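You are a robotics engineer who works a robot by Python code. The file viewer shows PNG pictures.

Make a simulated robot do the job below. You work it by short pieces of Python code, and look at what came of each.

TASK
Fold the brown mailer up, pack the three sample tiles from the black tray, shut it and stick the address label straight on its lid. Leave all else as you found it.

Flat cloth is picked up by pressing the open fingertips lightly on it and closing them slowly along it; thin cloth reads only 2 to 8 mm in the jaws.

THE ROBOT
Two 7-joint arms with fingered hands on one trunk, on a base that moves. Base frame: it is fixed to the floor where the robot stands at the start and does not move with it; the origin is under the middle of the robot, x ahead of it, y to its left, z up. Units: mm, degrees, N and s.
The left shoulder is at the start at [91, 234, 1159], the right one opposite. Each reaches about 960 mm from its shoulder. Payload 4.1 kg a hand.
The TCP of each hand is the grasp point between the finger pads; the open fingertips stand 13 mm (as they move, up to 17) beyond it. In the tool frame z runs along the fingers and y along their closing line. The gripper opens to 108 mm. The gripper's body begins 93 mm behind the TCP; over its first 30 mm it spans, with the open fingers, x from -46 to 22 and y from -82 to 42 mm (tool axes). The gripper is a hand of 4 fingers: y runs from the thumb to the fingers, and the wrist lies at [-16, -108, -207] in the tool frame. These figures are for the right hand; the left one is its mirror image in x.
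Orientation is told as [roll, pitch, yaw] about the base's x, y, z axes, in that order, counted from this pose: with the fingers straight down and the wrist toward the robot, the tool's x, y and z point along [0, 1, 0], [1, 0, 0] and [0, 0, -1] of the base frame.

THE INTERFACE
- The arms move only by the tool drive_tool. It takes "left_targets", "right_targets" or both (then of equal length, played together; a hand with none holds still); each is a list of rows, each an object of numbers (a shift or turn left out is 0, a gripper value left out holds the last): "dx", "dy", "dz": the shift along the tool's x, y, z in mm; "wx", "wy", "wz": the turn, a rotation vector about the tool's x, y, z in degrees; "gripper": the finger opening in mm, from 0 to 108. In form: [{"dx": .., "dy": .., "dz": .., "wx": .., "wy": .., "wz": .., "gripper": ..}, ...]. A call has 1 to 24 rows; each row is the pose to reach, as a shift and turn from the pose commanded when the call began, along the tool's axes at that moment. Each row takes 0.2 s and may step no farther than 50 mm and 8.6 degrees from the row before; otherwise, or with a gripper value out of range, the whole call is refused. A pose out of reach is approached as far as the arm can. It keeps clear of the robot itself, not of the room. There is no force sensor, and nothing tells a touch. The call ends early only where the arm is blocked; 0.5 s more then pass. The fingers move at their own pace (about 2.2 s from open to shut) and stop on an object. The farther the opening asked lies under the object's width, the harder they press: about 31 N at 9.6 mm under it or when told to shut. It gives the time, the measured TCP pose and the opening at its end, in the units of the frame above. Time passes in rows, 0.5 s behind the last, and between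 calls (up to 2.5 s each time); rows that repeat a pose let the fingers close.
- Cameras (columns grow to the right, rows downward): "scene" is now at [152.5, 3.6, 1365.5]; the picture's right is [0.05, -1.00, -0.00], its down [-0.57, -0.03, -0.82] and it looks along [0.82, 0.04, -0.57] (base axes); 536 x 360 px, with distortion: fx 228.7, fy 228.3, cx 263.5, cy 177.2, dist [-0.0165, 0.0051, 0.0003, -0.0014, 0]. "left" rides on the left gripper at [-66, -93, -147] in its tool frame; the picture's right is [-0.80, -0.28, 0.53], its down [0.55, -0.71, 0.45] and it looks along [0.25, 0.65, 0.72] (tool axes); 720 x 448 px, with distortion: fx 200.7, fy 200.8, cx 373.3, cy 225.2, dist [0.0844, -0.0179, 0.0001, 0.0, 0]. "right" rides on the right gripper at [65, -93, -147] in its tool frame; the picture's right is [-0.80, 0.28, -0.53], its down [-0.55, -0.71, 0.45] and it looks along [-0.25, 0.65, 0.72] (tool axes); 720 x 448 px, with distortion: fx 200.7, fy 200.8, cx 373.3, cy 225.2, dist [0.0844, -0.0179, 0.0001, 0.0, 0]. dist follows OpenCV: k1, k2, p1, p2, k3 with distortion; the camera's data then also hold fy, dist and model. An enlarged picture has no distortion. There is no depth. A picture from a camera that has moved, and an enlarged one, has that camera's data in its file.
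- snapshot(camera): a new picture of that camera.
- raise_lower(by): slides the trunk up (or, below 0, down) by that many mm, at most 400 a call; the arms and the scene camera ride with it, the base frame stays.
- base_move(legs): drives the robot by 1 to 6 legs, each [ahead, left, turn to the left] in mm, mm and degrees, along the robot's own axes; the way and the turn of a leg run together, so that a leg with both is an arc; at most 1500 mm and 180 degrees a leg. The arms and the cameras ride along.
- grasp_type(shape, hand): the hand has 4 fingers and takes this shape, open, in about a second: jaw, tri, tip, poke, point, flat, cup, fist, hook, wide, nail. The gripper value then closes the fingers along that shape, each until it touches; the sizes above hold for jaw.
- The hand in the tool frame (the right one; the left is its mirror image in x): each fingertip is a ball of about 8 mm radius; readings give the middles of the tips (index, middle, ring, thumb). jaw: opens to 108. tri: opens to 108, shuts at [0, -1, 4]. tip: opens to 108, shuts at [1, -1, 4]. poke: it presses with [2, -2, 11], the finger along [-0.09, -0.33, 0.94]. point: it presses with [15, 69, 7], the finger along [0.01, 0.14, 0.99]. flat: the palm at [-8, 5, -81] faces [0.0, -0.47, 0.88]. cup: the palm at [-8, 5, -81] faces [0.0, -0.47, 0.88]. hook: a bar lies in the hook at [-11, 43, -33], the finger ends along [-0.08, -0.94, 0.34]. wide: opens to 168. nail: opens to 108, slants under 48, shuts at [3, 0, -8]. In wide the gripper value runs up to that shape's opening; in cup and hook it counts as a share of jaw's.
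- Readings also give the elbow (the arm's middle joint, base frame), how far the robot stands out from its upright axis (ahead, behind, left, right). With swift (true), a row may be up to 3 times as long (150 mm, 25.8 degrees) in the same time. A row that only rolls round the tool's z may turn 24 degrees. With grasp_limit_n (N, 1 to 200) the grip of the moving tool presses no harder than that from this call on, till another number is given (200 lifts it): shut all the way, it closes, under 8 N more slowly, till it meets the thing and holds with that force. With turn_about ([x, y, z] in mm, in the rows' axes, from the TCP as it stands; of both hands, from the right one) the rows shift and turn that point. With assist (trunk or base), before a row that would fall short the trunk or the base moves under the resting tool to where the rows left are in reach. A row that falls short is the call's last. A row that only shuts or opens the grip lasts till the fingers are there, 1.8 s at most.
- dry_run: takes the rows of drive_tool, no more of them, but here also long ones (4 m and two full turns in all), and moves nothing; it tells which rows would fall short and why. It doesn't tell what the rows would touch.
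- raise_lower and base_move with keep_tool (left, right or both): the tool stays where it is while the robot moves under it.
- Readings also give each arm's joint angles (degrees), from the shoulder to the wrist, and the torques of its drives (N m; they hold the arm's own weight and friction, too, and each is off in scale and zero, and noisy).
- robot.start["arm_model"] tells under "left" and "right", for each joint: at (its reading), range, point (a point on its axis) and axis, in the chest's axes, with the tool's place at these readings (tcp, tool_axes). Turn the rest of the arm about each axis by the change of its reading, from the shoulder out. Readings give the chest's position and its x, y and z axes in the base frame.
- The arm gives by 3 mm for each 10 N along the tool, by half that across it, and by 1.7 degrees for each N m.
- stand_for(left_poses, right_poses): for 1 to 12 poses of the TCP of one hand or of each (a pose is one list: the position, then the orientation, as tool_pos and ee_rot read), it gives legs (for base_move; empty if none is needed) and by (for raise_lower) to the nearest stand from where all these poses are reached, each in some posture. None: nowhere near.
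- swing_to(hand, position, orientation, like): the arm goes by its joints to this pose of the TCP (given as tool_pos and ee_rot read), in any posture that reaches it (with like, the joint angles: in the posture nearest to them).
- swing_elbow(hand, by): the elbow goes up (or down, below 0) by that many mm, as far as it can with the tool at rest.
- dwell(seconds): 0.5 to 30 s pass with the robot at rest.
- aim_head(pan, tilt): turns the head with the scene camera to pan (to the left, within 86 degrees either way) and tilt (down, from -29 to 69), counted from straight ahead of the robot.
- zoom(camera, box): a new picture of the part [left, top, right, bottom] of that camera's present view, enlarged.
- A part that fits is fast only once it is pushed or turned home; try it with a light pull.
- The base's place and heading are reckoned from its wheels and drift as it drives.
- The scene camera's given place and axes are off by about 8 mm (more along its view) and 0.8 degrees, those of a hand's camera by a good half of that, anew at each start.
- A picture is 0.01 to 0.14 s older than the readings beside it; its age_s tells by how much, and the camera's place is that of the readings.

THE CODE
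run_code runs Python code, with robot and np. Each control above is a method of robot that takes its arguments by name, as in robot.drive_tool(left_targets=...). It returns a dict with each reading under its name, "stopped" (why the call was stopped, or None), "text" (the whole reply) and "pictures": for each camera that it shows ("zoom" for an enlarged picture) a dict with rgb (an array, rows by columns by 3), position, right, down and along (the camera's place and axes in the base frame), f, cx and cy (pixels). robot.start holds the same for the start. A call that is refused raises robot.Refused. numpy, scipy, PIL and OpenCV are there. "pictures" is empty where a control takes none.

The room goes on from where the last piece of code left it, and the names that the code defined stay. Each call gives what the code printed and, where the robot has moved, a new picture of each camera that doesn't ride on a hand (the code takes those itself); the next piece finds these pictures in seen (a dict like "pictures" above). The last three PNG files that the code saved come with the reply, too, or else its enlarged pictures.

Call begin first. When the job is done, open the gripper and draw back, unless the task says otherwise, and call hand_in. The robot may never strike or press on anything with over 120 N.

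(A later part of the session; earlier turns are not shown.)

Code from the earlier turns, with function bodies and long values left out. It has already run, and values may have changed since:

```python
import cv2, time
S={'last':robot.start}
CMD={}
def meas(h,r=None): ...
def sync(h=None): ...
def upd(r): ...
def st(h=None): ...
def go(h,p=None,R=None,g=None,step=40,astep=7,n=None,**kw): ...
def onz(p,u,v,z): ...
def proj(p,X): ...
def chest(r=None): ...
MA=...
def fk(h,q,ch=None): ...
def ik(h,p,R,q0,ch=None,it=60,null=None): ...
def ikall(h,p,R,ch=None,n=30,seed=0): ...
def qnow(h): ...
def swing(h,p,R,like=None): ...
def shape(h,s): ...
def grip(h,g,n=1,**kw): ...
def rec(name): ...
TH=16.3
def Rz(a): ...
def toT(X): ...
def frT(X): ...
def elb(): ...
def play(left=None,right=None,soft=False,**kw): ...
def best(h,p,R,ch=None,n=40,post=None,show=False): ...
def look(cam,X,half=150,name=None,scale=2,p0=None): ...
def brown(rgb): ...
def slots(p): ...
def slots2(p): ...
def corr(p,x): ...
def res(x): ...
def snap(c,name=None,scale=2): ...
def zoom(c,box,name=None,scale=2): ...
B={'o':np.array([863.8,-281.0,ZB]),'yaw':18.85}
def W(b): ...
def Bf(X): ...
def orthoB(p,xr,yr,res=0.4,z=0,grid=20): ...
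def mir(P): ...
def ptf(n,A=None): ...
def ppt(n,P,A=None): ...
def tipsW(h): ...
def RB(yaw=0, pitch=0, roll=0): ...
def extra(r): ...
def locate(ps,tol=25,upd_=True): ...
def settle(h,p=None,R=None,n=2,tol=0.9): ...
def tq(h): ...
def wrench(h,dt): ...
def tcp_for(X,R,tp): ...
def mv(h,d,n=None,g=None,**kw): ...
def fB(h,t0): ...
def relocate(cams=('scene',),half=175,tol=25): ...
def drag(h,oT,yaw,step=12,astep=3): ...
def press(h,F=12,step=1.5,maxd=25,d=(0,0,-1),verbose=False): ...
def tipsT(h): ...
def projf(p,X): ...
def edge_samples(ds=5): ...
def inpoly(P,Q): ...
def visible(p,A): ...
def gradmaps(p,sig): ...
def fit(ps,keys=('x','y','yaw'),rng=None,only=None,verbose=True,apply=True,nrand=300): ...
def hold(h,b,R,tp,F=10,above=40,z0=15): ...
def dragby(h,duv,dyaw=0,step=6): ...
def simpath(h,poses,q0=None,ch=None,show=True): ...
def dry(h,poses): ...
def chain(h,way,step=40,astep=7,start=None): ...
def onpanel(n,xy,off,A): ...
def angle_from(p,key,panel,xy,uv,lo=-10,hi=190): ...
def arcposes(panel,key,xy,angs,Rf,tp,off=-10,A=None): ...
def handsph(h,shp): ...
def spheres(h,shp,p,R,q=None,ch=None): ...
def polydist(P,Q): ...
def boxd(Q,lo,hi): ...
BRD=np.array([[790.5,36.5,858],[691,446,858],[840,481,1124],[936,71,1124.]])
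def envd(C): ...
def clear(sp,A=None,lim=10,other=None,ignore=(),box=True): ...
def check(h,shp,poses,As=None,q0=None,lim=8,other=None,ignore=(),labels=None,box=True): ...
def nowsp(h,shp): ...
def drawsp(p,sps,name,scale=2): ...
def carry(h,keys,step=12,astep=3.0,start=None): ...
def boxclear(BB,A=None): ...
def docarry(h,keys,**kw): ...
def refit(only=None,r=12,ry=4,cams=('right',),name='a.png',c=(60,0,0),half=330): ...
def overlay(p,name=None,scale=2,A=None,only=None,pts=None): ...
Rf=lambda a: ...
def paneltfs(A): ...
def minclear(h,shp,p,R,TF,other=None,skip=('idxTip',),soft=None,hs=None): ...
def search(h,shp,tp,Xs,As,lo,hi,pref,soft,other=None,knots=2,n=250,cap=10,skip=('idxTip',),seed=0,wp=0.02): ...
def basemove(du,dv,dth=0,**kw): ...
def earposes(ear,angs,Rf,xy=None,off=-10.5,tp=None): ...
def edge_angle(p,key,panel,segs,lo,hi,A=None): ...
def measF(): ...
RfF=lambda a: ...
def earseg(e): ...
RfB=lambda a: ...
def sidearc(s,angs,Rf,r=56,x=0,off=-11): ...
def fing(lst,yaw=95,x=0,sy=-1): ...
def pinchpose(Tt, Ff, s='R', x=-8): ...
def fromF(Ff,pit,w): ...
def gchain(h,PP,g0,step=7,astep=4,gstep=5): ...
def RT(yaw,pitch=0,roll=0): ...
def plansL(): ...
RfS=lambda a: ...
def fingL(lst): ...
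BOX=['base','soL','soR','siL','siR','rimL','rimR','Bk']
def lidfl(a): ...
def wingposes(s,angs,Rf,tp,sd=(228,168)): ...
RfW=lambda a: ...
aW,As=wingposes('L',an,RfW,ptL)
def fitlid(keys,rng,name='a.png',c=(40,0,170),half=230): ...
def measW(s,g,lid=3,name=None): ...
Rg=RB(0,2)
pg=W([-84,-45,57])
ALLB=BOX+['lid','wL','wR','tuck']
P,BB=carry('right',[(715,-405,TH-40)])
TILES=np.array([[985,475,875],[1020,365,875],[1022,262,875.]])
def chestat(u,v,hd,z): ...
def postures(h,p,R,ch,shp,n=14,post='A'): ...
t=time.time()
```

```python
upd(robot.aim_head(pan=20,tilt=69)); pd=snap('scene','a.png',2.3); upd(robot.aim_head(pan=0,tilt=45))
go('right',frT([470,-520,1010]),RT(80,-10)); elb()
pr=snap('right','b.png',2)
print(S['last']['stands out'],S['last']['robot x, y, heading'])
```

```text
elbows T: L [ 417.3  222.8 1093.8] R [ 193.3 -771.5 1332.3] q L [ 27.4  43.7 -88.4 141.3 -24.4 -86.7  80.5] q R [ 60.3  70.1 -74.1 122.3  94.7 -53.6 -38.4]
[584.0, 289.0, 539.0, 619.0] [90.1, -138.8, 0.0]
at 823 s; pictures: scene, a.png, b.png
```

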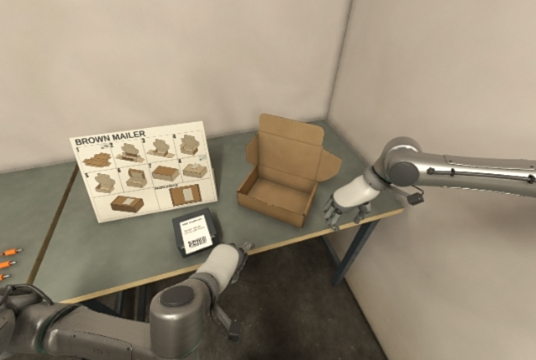

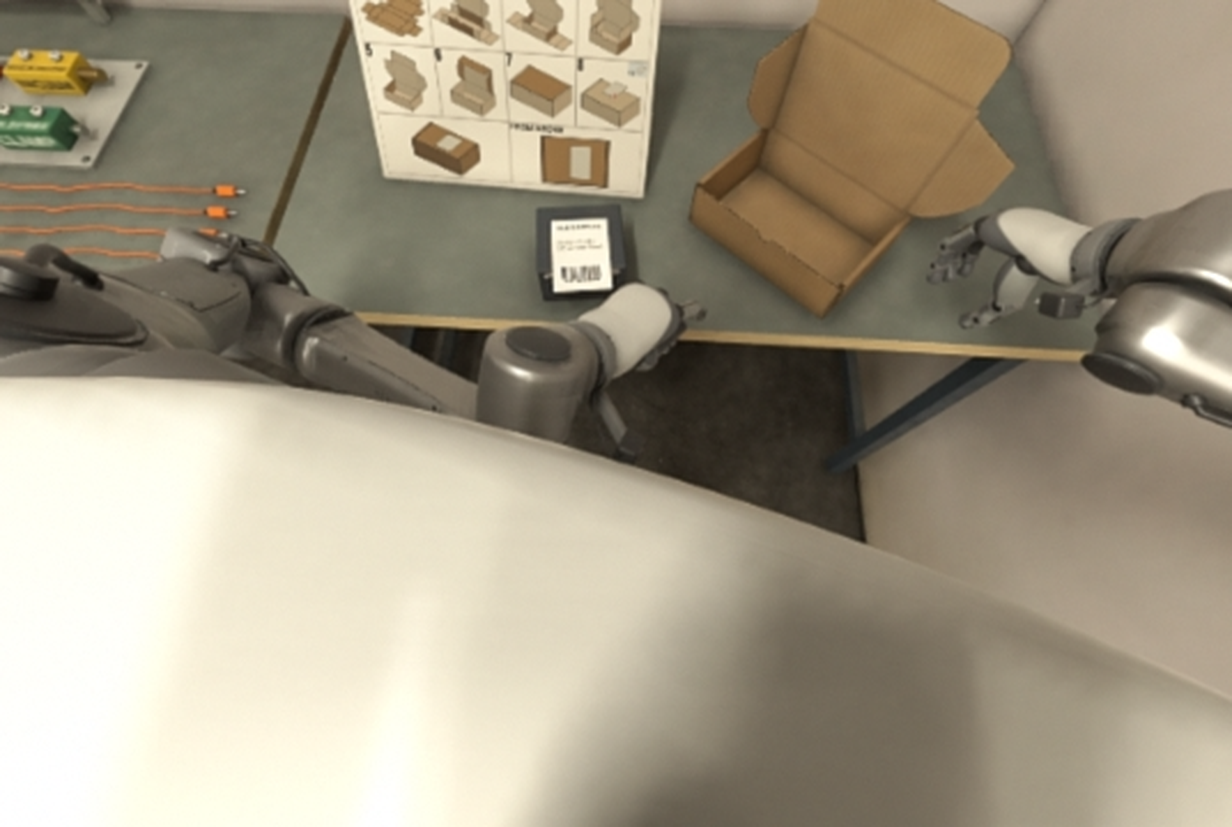

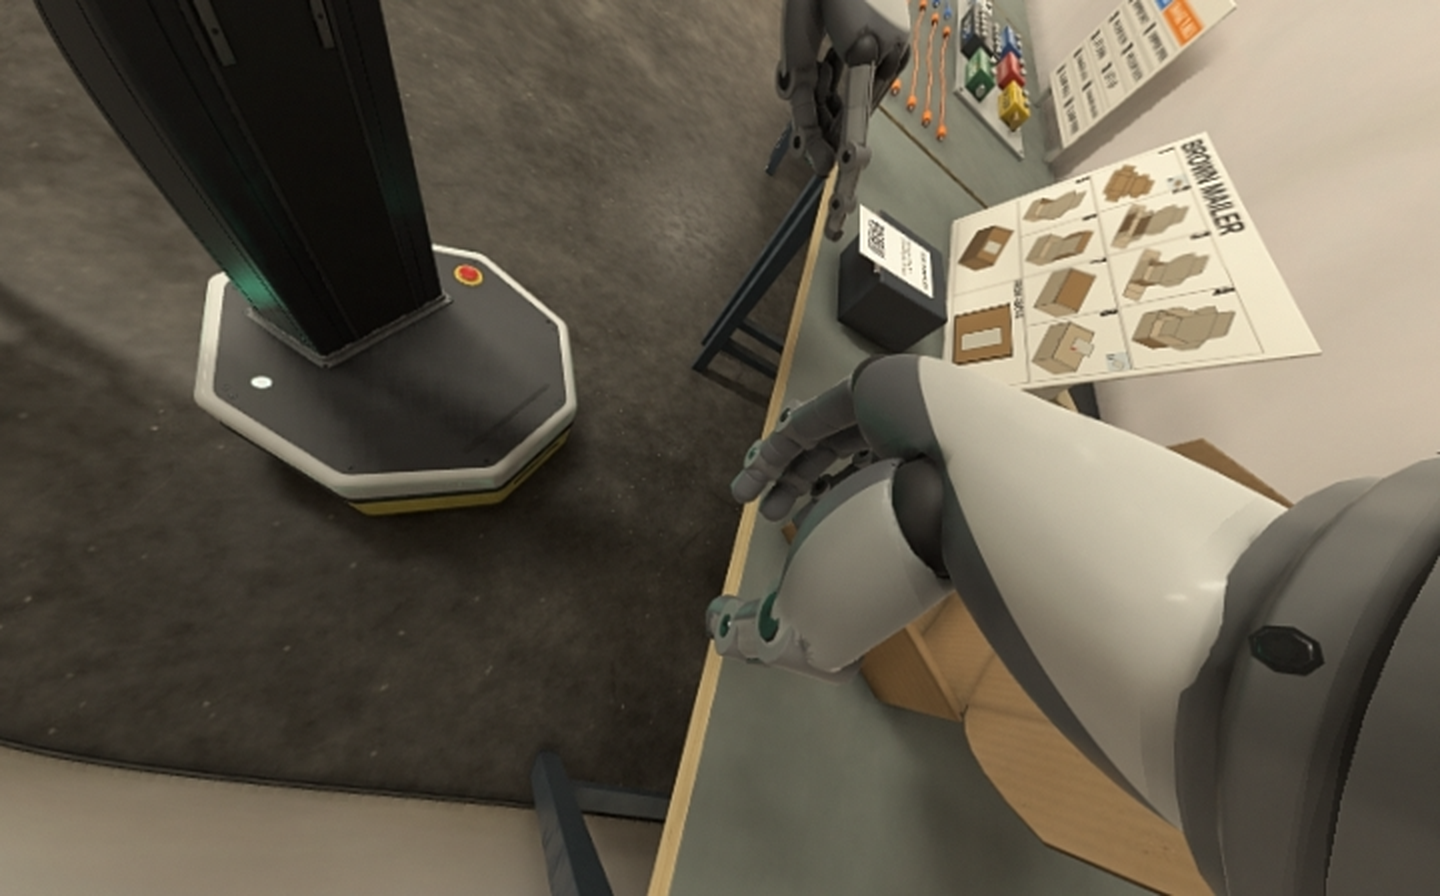

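```python
rb=np.array([90.1,-138.8,0])
for z in (200,240,280):
    print(z,[tuple((onz(pr,u/2,v/2,z)-rb)[:2].round()) for u,v in [(575,405),(497,478),(350,488),(197,398),(565,325),(328,366),(452,299)]])
print('bumper',[tuple((onz(pr,u/2,v/2,60)-rb)[:2].round()) for u,v in [(500,502),(368,515),(570,437)]])
print('legs',[toT(onz(pr,u/2,v/2,0)).round() for u,v in [(695,370),(705,343),(540,752)]], toT(onz(pd,835/2.3,470/2.3,0)))
```

```text
200 [(np.float64(246.0), np.float64(133.0)), (np.float64(251.0), np.float64(-102.0)), (np.float64(101.0), np.float64(-250.0)), (np.float64(-142.0), np.float64(-255.0)), (np.float64(90.0), np.float64(290.0)), (np.float64(-91.0), np.float64(-105.0)), (np.float64(-90.0), np.float64(155.0))]
240 [(np.float64(255.0), np.float64(115.0)), (np.float64(259.0), np.float64(-110.0)), (np.float64(116.0), np.float64(-252.0)), (np.float64(-118.0), np.float64(-257.0)), (np.float64(104.0), np.float64(266.0)), (np.float64(-68.0), np.float64(-113.0)), (np.float64(-68.0), np.float64(136.0))]
280 [(np.float64(263.0), np.float64(97.0)), (np.float64(267.0), np.float64(-118.0)), (np.float64(130.0), np.float64(-254.0)), (np.float64(-93.0), np.float64(-258.0)), (np.float64(119.0), np.float64(241.0)), (np.float64(-46.0), np.float64(-121.0)), (np.float64(-45.0), np.float64(118.0))]
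bumper [(np.float64(266.0), np.float64(-113.0)), (np.float64(112.0), np.float64(-266.0)), (np.float64(269.0), np.float64(114.0))]
legs [array([595., 319.,   0.]), array([594., 451.,   0.]), array([ 583., -788.,    0.])] [ 590.1 -810.5    0. ]
at 823 s; pictures: none, as the robot has not moved
```

```python
def armclear(h,shp,p,R,q,ch=None):
    N,C,r=spheres(h,shp,p,R,q,ch); D=envd(C); arm=np.isin(N,['wrist','fore','elbow','upper','cam','flange','palm'])
    b=min(((D[k]-r)[arm].min(),k,N[arm][(D[k]-r)[arm].argmin()]) for k in D); return b
def postures(h,p,R,ch,shp,n=14):
    out=[]
    for q,mg,P in ikall(h,p,R,ch,n):
        if q[1]<-10 or abs(q[2])>135: continue
        c=armclear(h,shp,p,R,q,ch); out.append((round(min(mg,40)),round(c[0]),c[1],str(c[2]),q.round().tolist()))
    out.sort(key=lambda a:-min(a[0]*2,a[1])); return out
for u,v,hd in [(450,-40,TH-25),(480,-40,TH-45)]:
    ch=chestat(u,v,hd,1425); print('stand',u,v,hd)
    for k,yws in enumerate([(-65,-5,-125),(-64,-5,-124),(-89,-27)]):
        for yw in yws:
            o=postures('left',TILES[k],RT(yw,0),ch,('jaw',80),30); print(k,yw,o[:2])
    o=postures('left',W([0,0,20]),RB(0,0),ch,('jaw',80),15); print('box',o[:1])
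```

```text
stand 450 -40 -8.7
0 -65 [(40, 50, 'board', 'cam', [-1.0, 56.0, -20.0, 74.0, -82.0, 42.0, 113.0]), (40, 50, 'board', 'cam', [20.0, 75.0, -73.0, 82.0, -21.0, 14.0, 79.0])]
0 -5 [(17, -15, 'board', 'fore', [69.0, -5.0, 130.0, 99.0, -17.0, -64.0, -94.0]), (6, -19, 'board', 'fore', [11.0, 70.0, -45.0, 99.0, -158.0, 44.0, -106.0])]
0 -125 [(34, 8, 'wallB', 'wrist', [19.0, 53.0, -32.0, 51.0, -78.0, 81.0, 57.0]), (11, 8, 'wallB', 'wrist', [16.0, 33.0, 19.0, 52.0, -126.0, 104.0, 52.0])]
1 -64 [(21, 53, 'board', 'cam', [70.0, 61.0, -126.0, 98.0, 143.0, 14.0, -51.0]), (18, 44, 'board', 'wrist', [69.0, 60.0, -129.0, 80.0, -115.0, -13.0, -152.0])]
1 -5 [(1, 0, 'board', 'wrist', [74.0, 53.0, -127.0, 100.0, -163.0, 49.0, -44.0]), (20, -4, 'board', 'fore', [61.0, 61.0, -127.0, 103.0, -2.0, -52.0, 143.0])]
1 -124 [(40, 7, 'wallB', 'wrist', [27.0, 48.0, -40.0, 54.0, -78.0, 74.0, 68.0]), (38, 7, 'wallB', 'wrist', [25.0, 46.0, -35.0, 54.0, -83.0, 77.0, 69.0])]
2 -89 [(34, 61, 'board', 'fore', [57.0, 58.0, -113.0, 92.0, 24.0, 4.0, 40.0]), (37, 60, 'board', 'fore', [55.0, 59.0, -110.0, 87.0, -0.0, 8.0, 63.0])]
2 -27 [(1, -6, 'board', 'wrist', [61.0, 54.0, -102.0, 99.0, -163.0, 45.0, -79.0]), (26, -7, 'board', 'fore', [60.0, 55.0, -121.0, 102.0, -6.0, -46.0, 127.0])]
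box [(19, 59, 'board', 'elbow', [35.0, -4.0, -92.0, 83.0, -3.0, -81.0, 89.0])]
stand 480 -40 -28.7
0 -65 [(32, 50, 'board', 'cam', [-34.0, 43.0, 18.0, 82.0, -87.0, 48.0, 107.0]), (28, 50, 'board', 'cam', [-38.0, 51.0, 9.0, 106.0, 76.0, -38.0, -39.0])]
0 -5 [(0, -6, 'board', 'wrist', [37.0, 87.0, -129.0, 105.0, -33.0, -51.0, 172.0]), (0, -6, 'board', 'wrist', [37.0, 87.0, -129.0, 105.0, -33.0, -51.0, 172.0])]
0 -125 [(32, 8, 'wallB', 'wrist', [-19.0, 52.0, 9.0, 65.0, -85.0, 83.0, 57.0]), (18, 8, 'wallB', 'wrist', [7.0, 86.0, -59.0, 86.0, 146.0, -46.0, -123.0])]
1 -64 [(24, 53, 'board', 'cam', [38.0, 87.0, -102.0, 111.0, 140.0, 20.0, -58.0]), (17, 43, 'board', 'wrist', [10.0, 86.0, -67.0, 94.0, -130.0, -4.0, -155.0])]
1 -5 [(26, 1, 'board', 'wrist', [24.0, 82.0, -100.0, 113.0, -14.0, -58.0, 146.0]), (13, -12, 'board', 'fore', [64.0, -4.0, 134.0, 113.0, -8.0, -68.0, -87.0])]
1 -124 [(40, 7, 'wallB', 'wrist', [-10.0, 54.0, -6.0, 72.0, -83.0, 73.0, 71.0]), (40, 7, 'wallB', 'wrist', [-1.0, 73.0, -43.0, 75.0, -50.0, 51.0, 62.0])]
2 -89 [(40, 64, 'board', 'cam', [8.0, 76.0, -64.0, 94.0, -41.0, 9.0, 92.0]), (40, 64, 'board', 'cam', [5.0, 75.0, -58.0, 92.0, -52.0, 13.0, 101.0])]
2 -27 [(31, -5, 'board', 'wrist', [31.0, 75.0, -102.0, 113.0, -18.0, -54.0, 131.0]), (0, -33, 'board', 'fore', [-14.0, 55.0, -16.0, 112.0, -164.0, 53.0, -126.0])]
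box [(0, 18, 'board', 'elbow', [18.0, 5.0, -56.0, 100.0, 164.0, 89.0, -116.0])]
at 823 s; pictures: none, as the robot has not moved
```

```python
import inspect
st()
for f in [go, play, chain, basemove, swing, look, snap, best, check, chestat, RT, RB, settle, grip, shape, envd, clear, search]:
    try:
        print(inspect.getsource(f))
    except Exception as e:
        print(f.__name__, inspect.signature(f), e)
p=snap('scene','s0')
```

```text
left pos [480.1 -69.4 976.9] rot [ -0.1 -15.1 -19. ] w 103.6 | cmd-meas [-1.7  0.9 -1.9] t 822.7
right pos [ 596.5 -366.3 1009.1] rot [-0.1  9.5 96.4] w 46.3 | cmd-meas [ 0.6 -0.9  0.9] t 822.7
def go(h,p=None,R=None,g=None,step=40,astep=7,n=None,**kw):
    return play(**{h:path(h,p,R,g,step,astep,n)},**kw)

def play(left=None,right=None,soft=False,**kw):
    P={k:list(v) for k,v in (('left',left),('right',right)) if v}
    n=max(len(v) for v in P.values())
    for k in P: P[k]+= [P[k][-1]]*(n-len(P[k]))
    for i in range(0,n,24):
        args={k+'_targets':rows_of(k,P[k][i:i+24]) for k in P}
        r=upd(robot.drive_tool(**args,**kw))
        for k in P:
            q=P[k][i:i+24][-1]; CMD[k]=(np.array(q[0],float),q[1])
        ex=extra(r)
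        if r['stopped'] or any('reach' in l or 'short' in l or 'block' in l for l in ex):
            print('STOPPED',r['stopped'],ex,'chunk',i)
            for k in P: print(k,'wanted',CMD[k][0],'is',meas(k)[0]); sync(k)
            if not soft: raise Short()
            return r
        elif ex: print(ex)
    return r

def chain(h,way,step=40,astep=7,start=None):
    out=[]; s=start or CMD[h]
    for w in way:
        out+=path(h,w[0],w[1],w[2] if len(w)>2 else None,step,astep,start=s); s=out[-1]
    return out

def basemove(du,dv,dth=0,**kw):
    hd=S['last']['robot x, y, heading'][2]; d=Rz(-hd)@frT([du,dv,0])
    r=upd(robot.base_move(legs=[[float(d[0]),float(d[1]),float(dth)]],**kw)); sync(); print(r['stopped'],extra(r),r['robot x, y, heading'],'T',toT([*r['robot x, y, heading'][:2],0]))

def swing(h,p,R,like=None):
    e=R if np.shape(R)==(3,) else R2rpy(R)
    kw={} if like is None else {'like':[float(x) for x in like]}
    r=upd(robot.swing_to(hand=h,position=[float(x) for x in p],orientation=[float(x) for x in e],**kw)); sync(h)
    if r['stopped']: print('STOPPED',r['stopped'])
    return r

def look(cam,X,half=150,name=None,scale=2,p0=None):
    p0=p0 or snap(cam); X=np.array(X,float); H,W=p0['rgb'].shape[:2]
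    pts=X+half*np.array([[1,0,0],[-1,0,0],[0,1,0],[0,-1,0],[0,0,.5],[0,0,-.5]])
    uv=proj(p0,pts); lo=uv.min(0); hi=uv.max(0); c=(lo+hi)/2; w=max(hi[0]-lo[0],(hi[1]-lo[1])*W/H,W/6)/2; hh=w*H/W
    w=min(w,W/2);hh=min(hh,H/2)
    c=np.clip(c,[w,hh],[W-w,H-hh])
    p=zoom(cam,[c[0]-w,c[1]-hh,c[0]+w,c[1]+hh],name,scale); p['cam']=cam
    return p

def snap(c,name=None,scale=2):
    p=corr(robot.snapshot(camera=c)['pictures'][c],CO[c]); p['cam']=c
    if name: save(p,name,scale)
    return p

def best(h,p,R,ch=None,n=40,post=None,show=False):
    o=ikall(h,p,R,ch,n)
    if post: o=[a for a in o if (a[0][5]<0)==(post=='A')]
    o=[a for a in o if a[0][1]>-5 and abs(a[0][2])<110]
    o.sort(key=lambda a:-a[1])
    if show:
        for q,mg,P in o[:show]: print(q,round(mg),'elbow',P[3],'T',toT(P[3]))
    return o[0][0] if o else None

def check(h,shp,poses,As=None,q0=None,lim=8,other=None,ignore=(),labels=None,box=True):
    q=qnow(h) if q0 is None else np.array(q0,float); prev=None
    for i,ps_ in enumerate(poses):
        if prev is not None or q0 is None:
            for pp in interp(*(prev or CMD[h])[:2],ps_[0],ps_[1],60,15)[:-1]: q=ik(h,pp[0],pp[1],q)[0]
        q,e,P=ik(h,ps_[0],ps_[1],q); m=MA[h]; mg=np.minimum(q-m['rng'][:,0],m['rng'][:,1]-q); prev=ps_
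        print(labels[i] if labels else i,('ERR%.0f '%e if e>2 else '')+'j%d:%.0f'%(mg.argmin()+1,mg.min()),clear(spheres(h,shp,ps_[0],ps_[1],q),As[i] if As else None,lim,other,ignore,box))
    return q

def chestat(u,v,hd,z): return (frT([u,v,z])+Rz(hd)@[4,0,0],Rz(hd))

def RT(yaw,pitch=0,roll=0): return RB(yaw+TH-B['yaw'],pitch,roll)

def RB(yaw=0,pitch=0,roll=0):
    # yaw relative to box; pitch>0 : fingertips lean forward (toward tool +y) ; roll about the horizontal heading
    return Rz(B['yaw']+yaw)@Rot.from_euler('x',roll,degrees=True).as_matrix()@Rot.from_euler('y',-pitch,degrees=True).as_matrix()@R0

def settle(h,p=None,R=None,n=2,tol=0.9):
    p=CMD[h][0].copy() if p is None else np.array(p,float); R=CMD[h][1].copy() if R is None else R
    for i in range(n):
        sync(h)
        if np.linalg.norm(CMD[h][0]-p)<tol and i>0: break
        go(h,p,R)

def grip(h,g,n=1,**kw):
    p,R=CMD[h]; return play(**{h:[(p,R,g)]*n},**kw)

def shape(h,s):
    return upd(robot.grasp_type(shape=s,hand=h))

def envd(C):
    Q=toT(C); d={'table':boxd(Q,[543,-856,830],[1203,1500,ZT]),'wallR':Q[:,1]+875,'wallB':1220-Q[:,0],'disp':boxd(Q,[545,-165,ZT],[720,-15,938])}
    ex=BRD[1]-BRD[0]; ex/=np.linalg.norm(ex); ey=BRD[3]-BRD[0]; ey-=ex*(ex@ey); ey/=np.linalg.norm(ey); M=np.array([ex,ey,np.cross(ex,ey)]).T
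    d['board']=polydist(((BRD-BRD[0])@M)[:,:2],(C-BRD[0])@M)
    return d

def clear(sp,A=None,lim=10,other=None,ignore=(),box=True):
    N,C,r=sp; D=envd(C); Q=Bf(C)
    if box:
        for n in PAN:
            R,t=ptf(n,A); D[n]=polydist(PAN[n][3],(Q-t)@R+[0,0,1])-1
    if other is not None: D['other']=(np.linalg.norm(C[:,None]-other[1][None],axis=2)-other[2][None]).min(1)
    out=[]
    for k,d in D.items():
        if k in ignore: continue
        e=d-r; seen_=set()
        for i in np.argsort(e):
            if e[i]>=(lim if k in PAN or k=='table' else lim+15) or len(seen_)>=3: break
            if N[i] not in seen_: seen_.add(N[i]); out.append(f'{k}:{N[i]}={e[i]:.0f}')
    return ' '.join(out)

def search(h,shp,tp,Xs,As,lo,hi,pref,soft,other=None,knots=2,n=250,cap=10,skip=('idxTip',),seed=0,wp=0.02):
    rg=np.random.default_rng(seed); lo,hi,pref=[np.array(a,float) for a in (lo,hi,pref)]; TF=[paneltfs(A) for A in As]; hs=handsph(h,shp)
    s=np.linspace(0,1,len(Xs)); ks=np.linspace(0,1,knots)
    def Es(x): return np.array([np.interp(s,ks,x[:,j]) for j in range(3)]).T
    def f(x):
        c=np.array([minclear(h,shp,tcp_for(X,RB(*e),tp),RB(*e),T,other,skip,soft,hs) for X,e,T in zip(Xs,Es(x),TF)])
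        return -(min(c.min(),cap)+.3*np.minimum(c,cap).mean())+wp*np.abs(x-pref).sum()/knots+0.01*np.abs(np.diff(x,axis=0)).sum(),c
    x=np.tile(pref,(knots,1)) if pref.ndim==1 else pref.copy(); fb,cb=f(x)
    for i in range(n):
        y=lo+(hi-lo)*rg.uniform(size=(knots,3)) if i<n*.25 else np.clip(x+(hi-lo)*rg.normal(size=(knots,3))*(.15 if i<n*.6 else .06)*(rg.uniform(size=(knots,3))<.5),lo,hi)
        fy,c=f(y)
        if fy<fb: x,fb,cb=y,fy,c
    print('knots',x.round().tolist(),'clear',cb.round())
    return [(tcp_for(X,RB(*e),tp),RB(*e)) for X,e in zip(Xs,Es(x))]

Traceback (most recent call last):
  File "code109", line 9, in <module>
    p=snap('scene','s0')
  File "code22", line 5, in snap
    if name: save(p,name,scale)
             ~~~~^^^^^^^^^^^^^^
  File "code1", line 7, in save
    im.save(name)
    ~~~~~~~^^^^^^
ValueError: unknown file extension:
at 823 s; pictures: none, as the robot has not moved
```

```python
p=snap('scene','s0.png')
```

```text
at 823 s; pictures: s0.png
```

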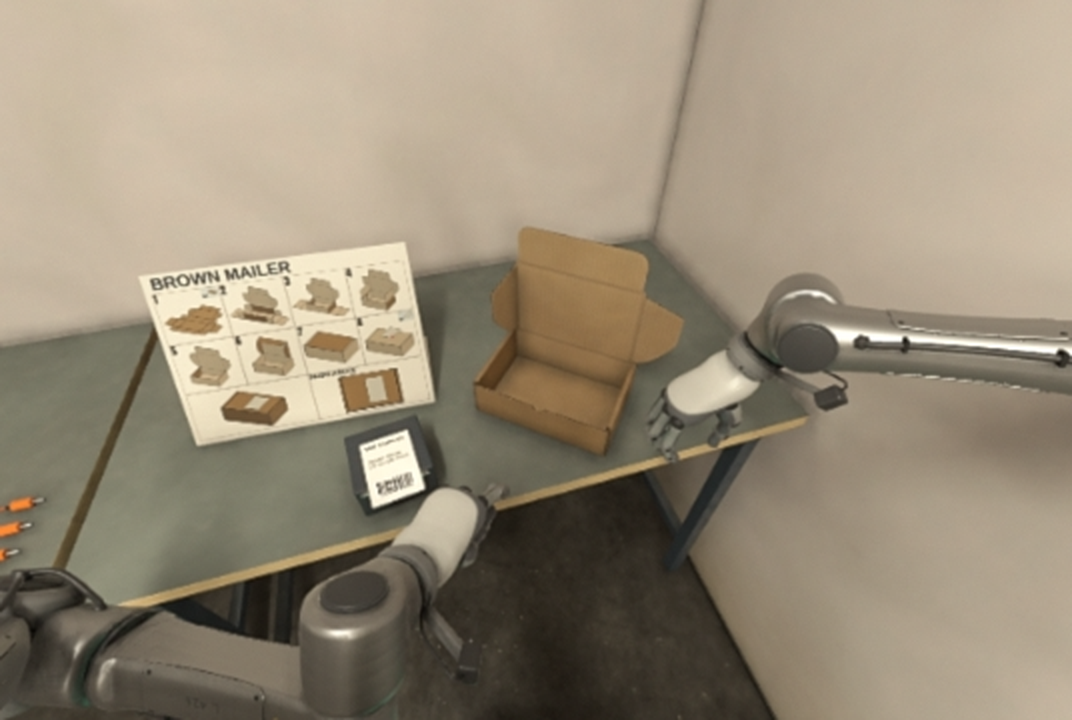

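```python
p=zoom('scene',[65,115,225,225],'a.png',2)
p=zoom('scene',[140,170,230,215],'b.png',2)
print({k:v for k,v in S['last'].items() if k not in ('pictures','text')})
```

```text
{'stopped': None, 'time': 822.7, 'left_tool_pos': [480.1, -69.4, 976.9], 'left_ee_rot': [-0.1, -15.1, -19.0], 'left_width': 103.6, 'left_shape': 'point', 'left_fingertips': [[-14.8, 67.8, 0.5], [11.6, -7.1, -60.6], [27.2, -9.6, -67.3], [-10.7, 35.1, -29.8]], 'left_joint angles': [27.4, 43.7, -88.4, 141.3, -24.4, -86.7, 80.5], 'left_joint torques': [11.1, 4.88, 4.61, 7.62, -1.31, -0.04, 0.16], 'left_elbow': [338.0, 331.0, 1093.8], 'right_tool_pos': [596.5, -366.3, 1009.1], 'right_ee_rot': [-0.1, 9.5, 96.4], 'right_width': 46.3, 'right_shape': 'jaw', 'right_fingertips': [[9.3, 30.3, 4.4], [-9.3, 30.1, 4.2], [-28.3, 31.1, 0.5], [-2.8, -30.8, 2.7]], 'right_joint angles': [60.3, 70.1, -74.1, 122.3, 94.7, -53.6, -38.4], 'right_joint torques': [18.58, 12.99, 9.57, 1.5, -0.51, 0.5, 0.01], 'right_elbow': [402.1, -686.2, 1332.3], "right joints allow a turn about the tool's z of": [120.0, -180.0], 'trunk travel left (down, up)': [-860.0, 80.0], 'robot x, y, heading': [90.1, -138.8, 0.0], 'stands out': [584.0, 289.0, 539.0, 619.0], 'chest position': [92.3, -138.2, 1351.6], 'chest axes': [[1.0, -0.0052, -0.0031], [0.0052, 1.0, 0.0004], [0.0031, -0.0004, 1.0]], 'head pan, tilt': [-0.1, 45.1]}
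at 823 s; pictures: a.png, b.png
```

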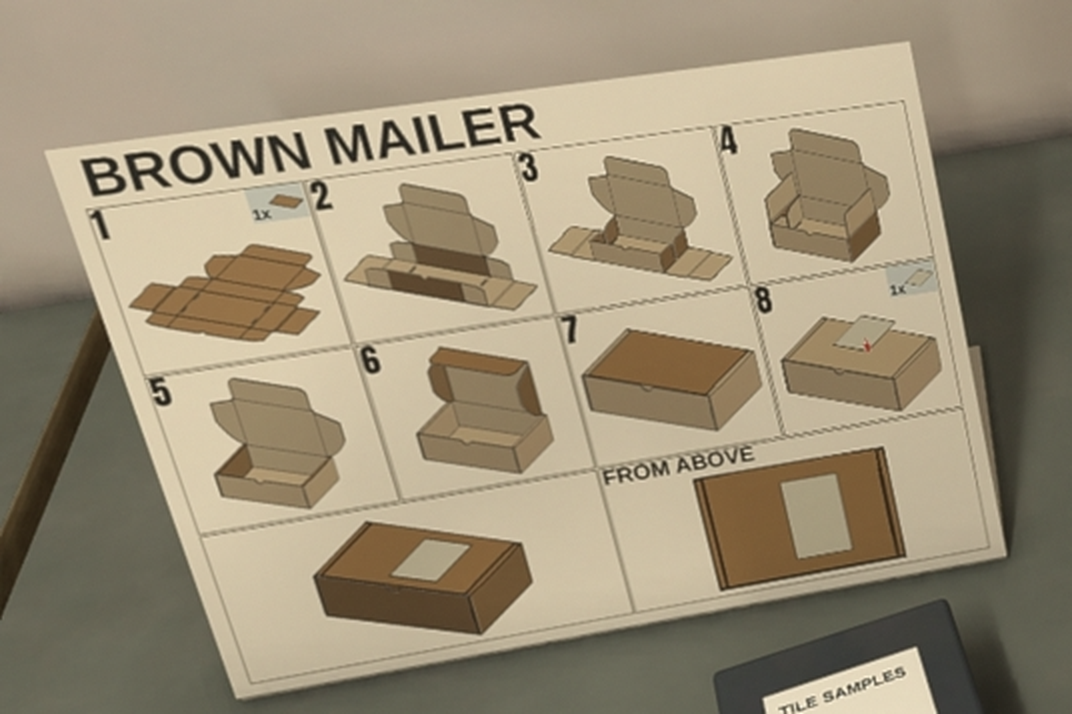

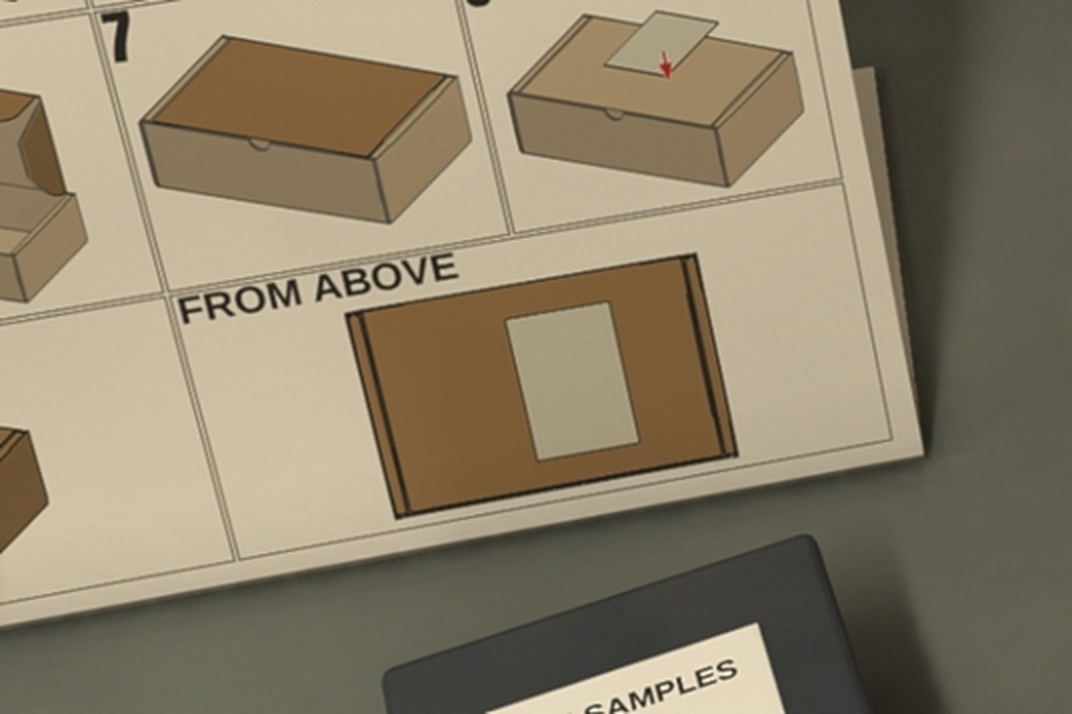

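```python
np.set_printoptions(precision=1,suppress=True,linewidth=160)
print(MA['left']['rng'].T); print(MA['left']['pt'], MA['left']['at'])
t,Rt,P,A=fk('left',qnow('left')); print(P, np.linalg.norm(P[5]-P[1]))
chF=chestat(450,-40,-8.7,1422)
def rel(p,R,chA,chB):
    M=chB[1]@chA[1].T; return chB[0]+M@(p-chA[0]), M@R
chN=(chest()[0]+[0,0,70],chest()[1])
for Tp,e in [((1080,150,1250),(-55,0)),((1100,120,1220),(-55,0)),((1080,200,1230),(-65,0)),((1050,300,1230),(-65,0))]:
    p=frT(Tp);R=RT(*e); print(Tp,e,'now at',toT(rel(p,R,chF,chN)[0]))
    for o in postures('left',p,R,chF,('jaw',108))[:3]: print('   ',o)
for Tp,e in [((380,-500,780),(-25,0)),((420,-520,760),(0,0)),((400,-560,800),(20,0)),((450,-560,950),(60,0))]:
    p=frT(Tp);R=RT(*e); print(Tp,e,'now at',toT(rel(p,R,chF,chN)[0]))
    for q,mg,P in sorted(ikall('right',p,R,chF,14),key=lambda a:-a[1])[:3]: print('   ',q,round(mg),toT(P[3]),toT(P[5]))
```

```text
[[ -66.  -23. -147.    2. -164. -115. -172.]
 [ 170.  147.  147.  144.  164.  115.  172.]]
[[ 65.3 166.4   0.5]
 [ 86.4 235.1  16.3]
 [175.9 307.1  15.4]
 [403.4 451.9  23.6]
 [433.8 351.3  56.9]
 [483.8 144.6 154. ]
 [517.2 144.6 110.3]] [  76.    53.8  -49.4  127.7   63.  -102.    81. ]
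[[ 158.5   27.9 1352. ]
 [ 168.9  100.7 1354.3]
 [ 216.6  176.3 1282.2]
 [ 335.3  329.5 1094.4]
 [ 329.8  220.8 1076.6]
 [ 329.3   -1.5 1148.9]
 [ 370.5  -15.6 1115.4]] 279.8041600047325
(1080, 150, 1250) (-55, 0) now at [ 641.   122.8 1248.3]
    (23, 86, 'wallB', 'palm', [-31.0, 110.0, 15.0, 106.0, -55.0, 35.0, 149.0])
    (22, 86, 'wallB', 'palm', [41.0, 110.0, -58.0, 110.0, -57.0, 35.0, 150.0])
    (12, 86, 'wallB', 'palm', [80.0, 112.0, -91.0, 132.0, 94.0, -35.0, 6.0])
(1100, 120, 1220) (-55, 0) now at [ 665.    96.1 1218.2]
    (21, 66, 'wallB', 'palm', [-45.0, 124.0, 13.0, 106.0, -29.0, 19.0, 130.0])
    (15, 66, 'wallB', 'palm', [106.0, 104.0, -124.0, 129.0, 83.0, -28.0, 15.0])
    (14, 66, 'wallB', 'palm', [44.0, 102.0, -59.0, 106.0, -67.0, 36.0, 158.0])
(1080, 200, 1230) (-65, 0) now at [ 633.6  172.3 1228.4]
    (40, 85, 'wallB', 'palm', [-20.0, 98.0, 8.0, 100.0, -56.0, 50.0, 132.0])
    (35, 85, 'wallB', 'palm', [76.0, 112.0, -102.0, 106.0, -41.0, 38.0, 119.0])
    (34, 85, 'wallB', 'palm', [86.0, 113.0, -111.0, 105.0, -42.0, 38.0, 119.0])
(1050, 300, 1230) (-65, 0) now at [ 589.3  266.9 1228.6]
    (30, 115, 'wallB', 'palm', [-36.0, 83.0, 33.0, 95.0, -63.0, 66.0, 125.0])
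    (26, 115, 'wallB', 'palm', [-17.0, 66.0, 41.0, 118.0, 98.0, -88.0, -26.0])
    (24, 115, 'wallB', 'palm', [49.0, 123.0, -88.0, 105.0, -19.0, 40.0, 91.0])
(380, -500, 780) (-25, 0) now at [  42.1 -621.9  779. ]
    [  10.    74.  -105.2  113.6  128.6   57.9  -46.9] 30 [ 293.9 -626.6 1290.6] [ 275.2 -468.9  987. ]
    [-41.9  59.9 -33.   91.4 -92.6 -16.2 146.2] 24 [ 111.2 -480.7 1275.2] [ 275.1 -468.9  987. ]
    [ -47.6   10.9   22.    91.4 -101.7   35.9  105.8] 18 [ 139.  -215.5 1152.7] [ 275.1 -468.9  986.9]
(420, -520, 760) (0, 0) now at [  84.5 -635.8  758.9]
    [  16.3   73.9 -107.4  106.6  114.7   40.9  -50.7] 37 [ 318.6 -636.2 1295.4] [ 311.8 -536.1  967. ]
    [-38.7  52.5 -29.9  92.4 -11.    4.3  38.4] 27 [ 120.5 -455.2 1232. ] [ 311.8 -536.1  966.9]
    [-39.3  20.9  16.5  82.5 -95.5  45.9  88.3] 27 [ 150.6 -300.5 1136.1] [ 311.9 -536.1  967. ]
(400, -560, 800) (20, 0) now at [  70.7 -678.4  798.9]
    [-17.1  80.4 -64.6 103.6  59.4  15.1 -23.6] 40 [ 208.6 -600.2 1336.4] [ 303.9 -612.1 1007. ]
    [  21.9   81.5 -115.6  105.3   86.2   33.5  -38.8] 31 [ 315.7 -650.6 1348.5] [ 303.9 -612.1 1007. ]
    [-36.9  29.9  19.2  80.1 -91.9  62.   76.2] 29 [ 143.8 -361.  1153.2] [ 303.9 -612.2 1006.9]
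(450, -560, 950) (60, 0) now at [ 120.6 -671.2  948.7]
    [-33.7  49.1  16.4  97.7 -88.6  84.7  73.6] 30 [ 143.8 -472.8 1217. ] [ 409.9 -661.8 1156.9]
    [-38.5  58.   12.1 121.   94.2 -73.6 -84.9] 23 [ 128.3 -500.  1270.4] [ 409.9 -661.7 1157. ]
    [  45.1   99.8 -126.6  112.     3.    26.2   11.1] 20 [ 302.1 -650.5 1477.4] [ 409.9 -661.8 1157. ]
at 823 s; pictures: none, as the robot has not moved
```

```python
r=upd(robot.raise_lower(by=70)); sync()
shape('left','jaw'); sync()
p,R=rel(frT((1080,200,1260)),RT(-65,0),chF,chest())
print(toT(p))
go('left',CMD['left'][0]+[30,60,130],step=40)
q=ik('left',p,R,[30,105,-55,100,-50,40,130])[0]; print(q)
swing('left',p,R,like=q)
st(); print(qnow('left'),toT(elb('left')) if callable(elb) else '')
```

```text
[ 634.1  171.5 1259. ]
STOPPED None ['left hand out of reach, approached as far as the arm can: row 1 (row 1: joint 4 at its end (1 is at the shoulder); short by 11.0 mm and 0.0 degrees)'] chunk 0
left wanted [ 509.5   -9.5 1175.4] is [ 485.4  -59.7 1069.1]
Traceback (most recent call last):
  File "code113", line 6, in <module>
    go('left',CMD['left'][0]+[30,60,130],step=40)
    ~~^^^^^^^^^^^^^^^^^^^^^^^^^^^^^^^^^^^^^^^^^^^
  File "code2", line 56, in go
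    return play(**{h:path(h,p,R,g,step,astep,n)},**kw)
  File "code16", line 18, in play
    if not soft: raise Short()
                 ^^^^^^^^^^^^^
Short
at 826 s; pictures: scene
```

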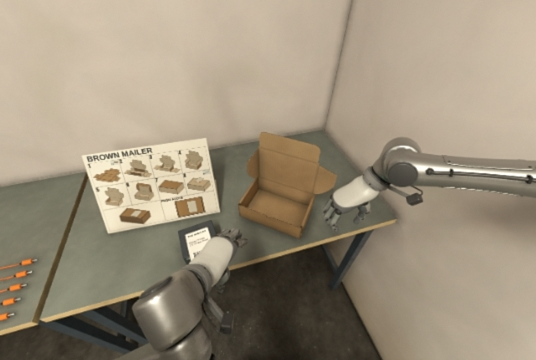

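```python
go('left',frT((600,-100,1090)),RT(-35,5),step=40)
swing('left',p,R,like=q)
st(); print(qnow('left'),toT(S['last']['left_elbow']))
```

```text
left pos [ 559.7  343.7 1259.3] rot [ -0.2   0.1 -40.3] w 105.1 | cmd-meas [0. 0. 0.] t 832.8
right pos [ 596.6 -365.  1077.6] rot [ 0.   9.5 96.5] w 46.3 | cmd-meas [-0.5 -0.5 -1.4] t 832.8
[ -9.8 133.  -32.9 113.4  12.1  29.7  78.9] [ 315.2  318.9 1664.2]
at 833 s; pictures: scene
```

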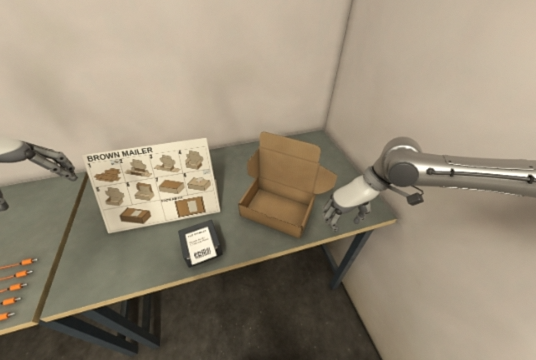

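```python
pLab0=look('scene',frT((600,-90,935)),130,'a.png')
P=chain('right',[(frT((390,-520,1040)),RT(55,0)),(frT((370,-520,820)),RT(20,0))])
simpath('right',P)
play(right=P); st(); print(qnow('right'),toT(S['last']['right_elbow']))
```

```text
right max err 0.1 min margin 9.0 elbow v min -790.0 wrist v min -618.0 q end [  1.5  52.4 -55.6 108.2  11.3 -31.   30.7]
left pos [ 559.5  343.6 1259.4] rot [ -0.2   0.1 -40.4] w 105.1 | cmd-meas [ 0.2  0.1 -0.1] t 835.8
right pos [ 500.9 -400.8  821.4] rot [-0.2  0.  36.2] w 46.3 | cmd-meas [ 0.2  5.5 -1.4] t 835.8
[  0.2  52.4 -53.8 109.   12.4 -31.5  28.6] [ -17.6 -686.3 1168.4]
at 836 s; pictures: scene, a.png
```

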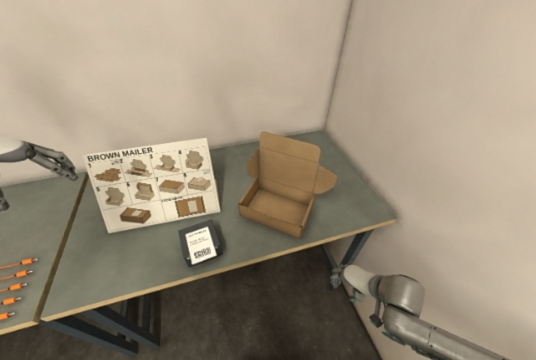

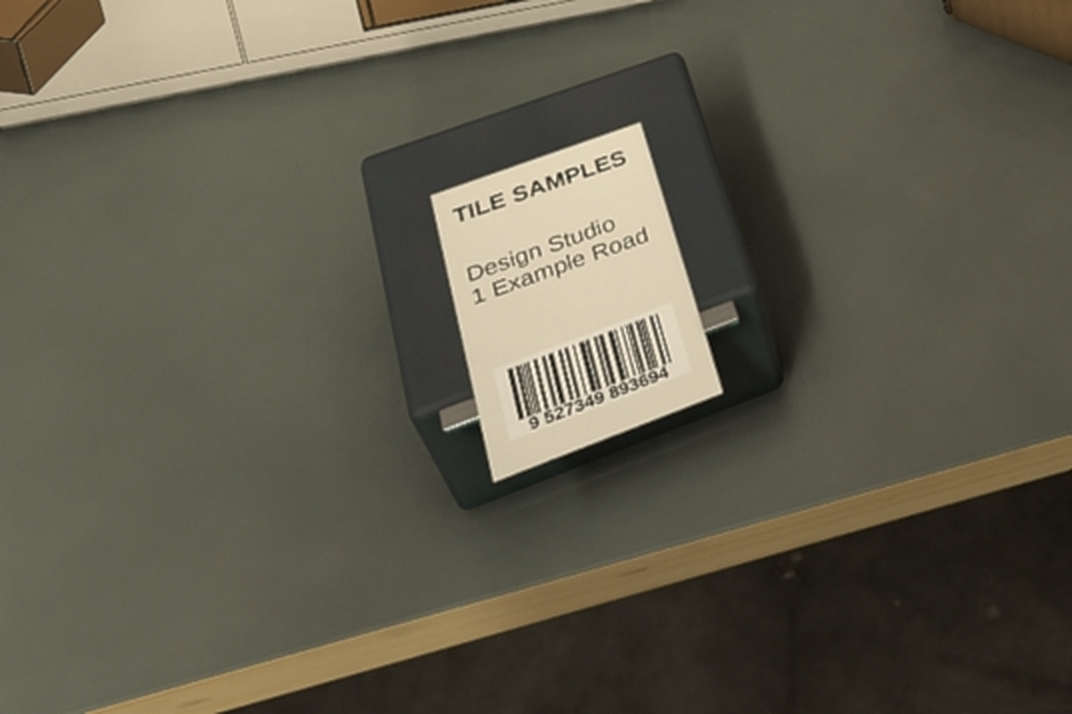

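```python
basemove(170,118,0,keep_tool='right')
basemove(0,0,-8.7,keep_tool='right')
st(); print(qnow('right'),toT(S['last']['right_elbow']),toT(meas('left')[0]),toT(meas('right')[0]))
r=upd(robot.aim_head(pan=20,tilt=55))
```

```text
None [] [216.8, 19.1, -0.1] T [213.4 -42.5   0. ]
None [] [220.0, 20.2, -9.1] T [216.8 -42.4   0. ]
left pos [ 757.8  425.7 1258.8] rot [ -0.2   0.1 -48.9] w 105.1 | cmd-meas [0. 0. 0.] t 842.6
right pos [ 502.3 -401.6  821.6] rot [-0.1 -0.1 36. ] w 46.3 | cmd-meas [0. 0. 0.] t 842.6
[ -4.3  69.7 -59.  106.6  15.6  -8.7  24.5] [  27.1 -604.1 1262.8] [ 846.8  195.9 1258.8] [ 369.4 -526.4  821.6]
at 844 s; pictures: scene
```

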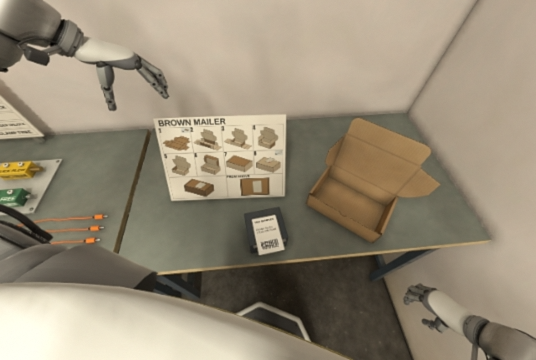

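```python
pLab1=look('scene',frT((600,-90,935)),110)
basemove(225,0,0,keep_tool='right')
st(); print(qnow('right'),toT(S['last']['right_elbow']),toT(meas('left')[0]),toT(meas('right')[0]))
pl=snap('left','a.png',2)
```

```text
None [] [439.3, 84.9, -8.5] T [445.5 -41.8   0. ]
left pos [ 974.7  491.9 1259.7] rot [ -0.2   0.2 -48.5] w 105.1 | cmd-meas [0. 0. 0.] t 848.9
right pos [ 508.8 -401.2  821.8] rot [-0.1  0.  36.6] w 46.3 | cmd-meas [0. 0. 0.] t 848.9
[-41.1  71.6 -37.7 101.9   8.5  12.4  14.9] [ 127.2 -533.8 1331.9] [1073.6  198.6 1259.7] [ 375.7 -527.9  821.8]
at 849 s; pictures: scene, a.png
```

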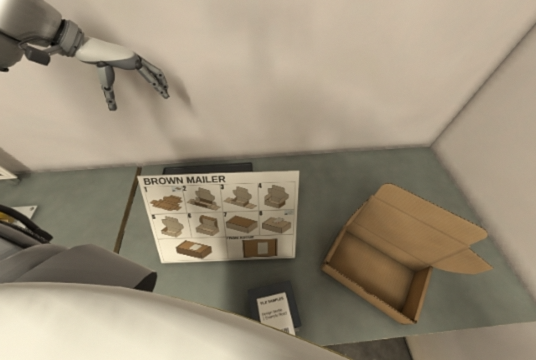

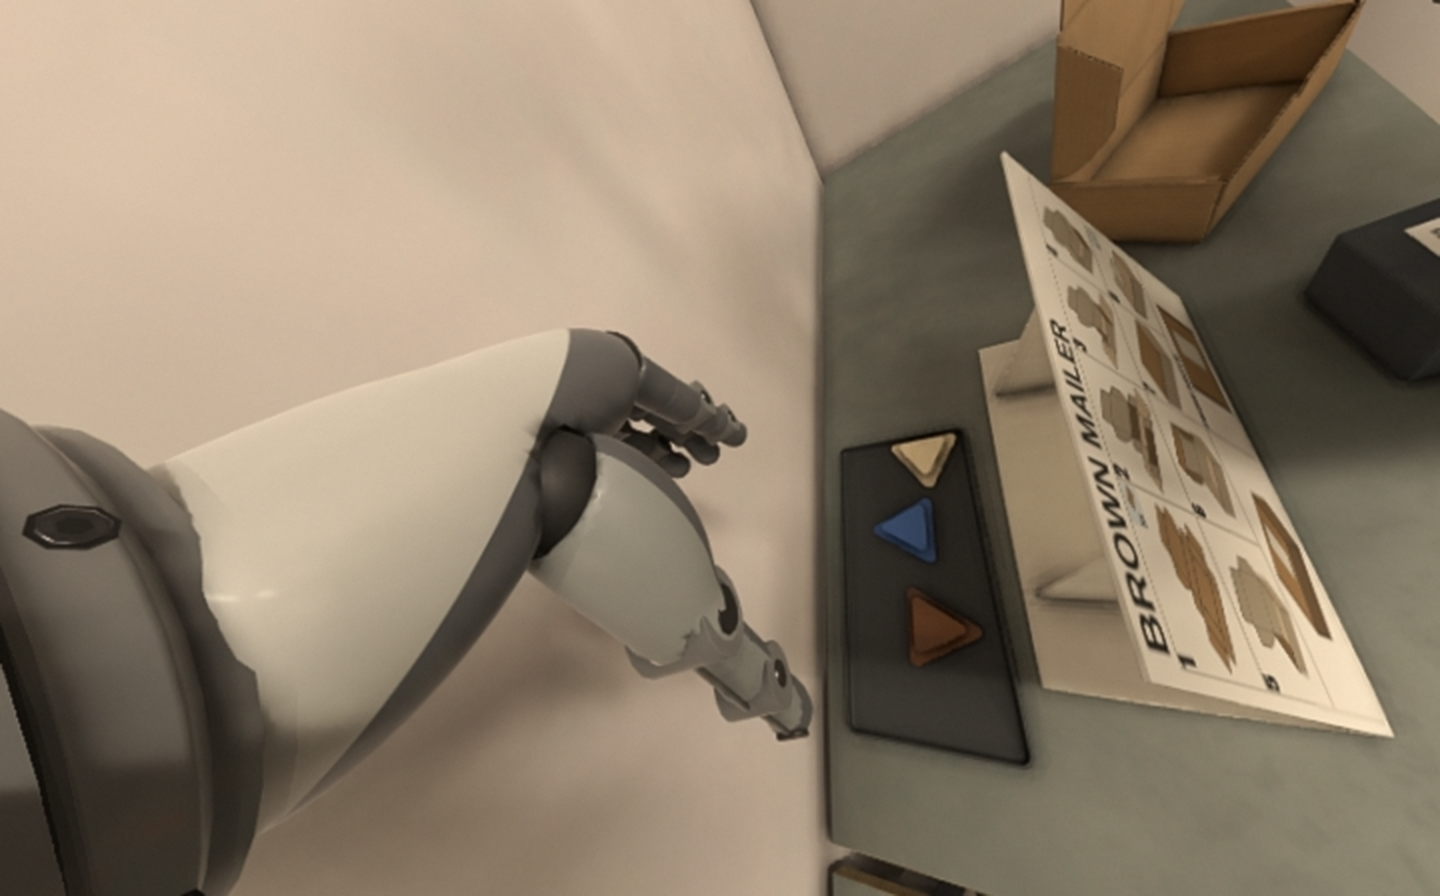

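```python
print(toT(BRD), TILES)
ps=snap('scene')
print('scene proj',proj(ps,BRD)*2,'left proj',proj(pl,BRD)*2)
pt0=zoom('left',[385,200,570,315],None)
pt1=look('left',frT((1075,70,865)),170,'a.png')
o0=B['o'].copy(); y0=B['yaw']
ps_=refit(only=BOX,r=20,ry=4,cams=('left',),name='b.png',c=(0,0,60),half=220); print(B['o']-o0,B['yaw']-y0)
pb=look('scene',frT((860,20,1000)),260,'c.png'); print(proj(pb,BRD)*2)
```

```text
[[ 769.  -186.8  858. ]
 [ 788.4  234.1  858. ]
 [ 941.2  225.9 1124. ]
 [ 918.3 -194.6 1124. ]] [[ 985.  475.  875.]
 [1020.  365.  875.]
 [1022.  262.  875.]]
scene proj [[593.4 519.3]
 [326.9 529. ]
 [278.8 352.7]
 [604.  344.8]] left proj [[1183.1  292.3]
 [1395.2  725.6]
 [1146.9  661.1]
 [1009.6  140.3]]
fit {'x': 802.3, 'y': -186.3, 'yaw': -24.1} score 646 of 1251 T [ 717.8 -404.   859.2]
[3.2 2.8 0. ] 0.558843497312214
[[811.1 442.7]
 [262.6 463. ]
 [163.7  99.1]
 [832.5  83.1]]
at 849 s; pictures: a.png, b.png, c.png
```

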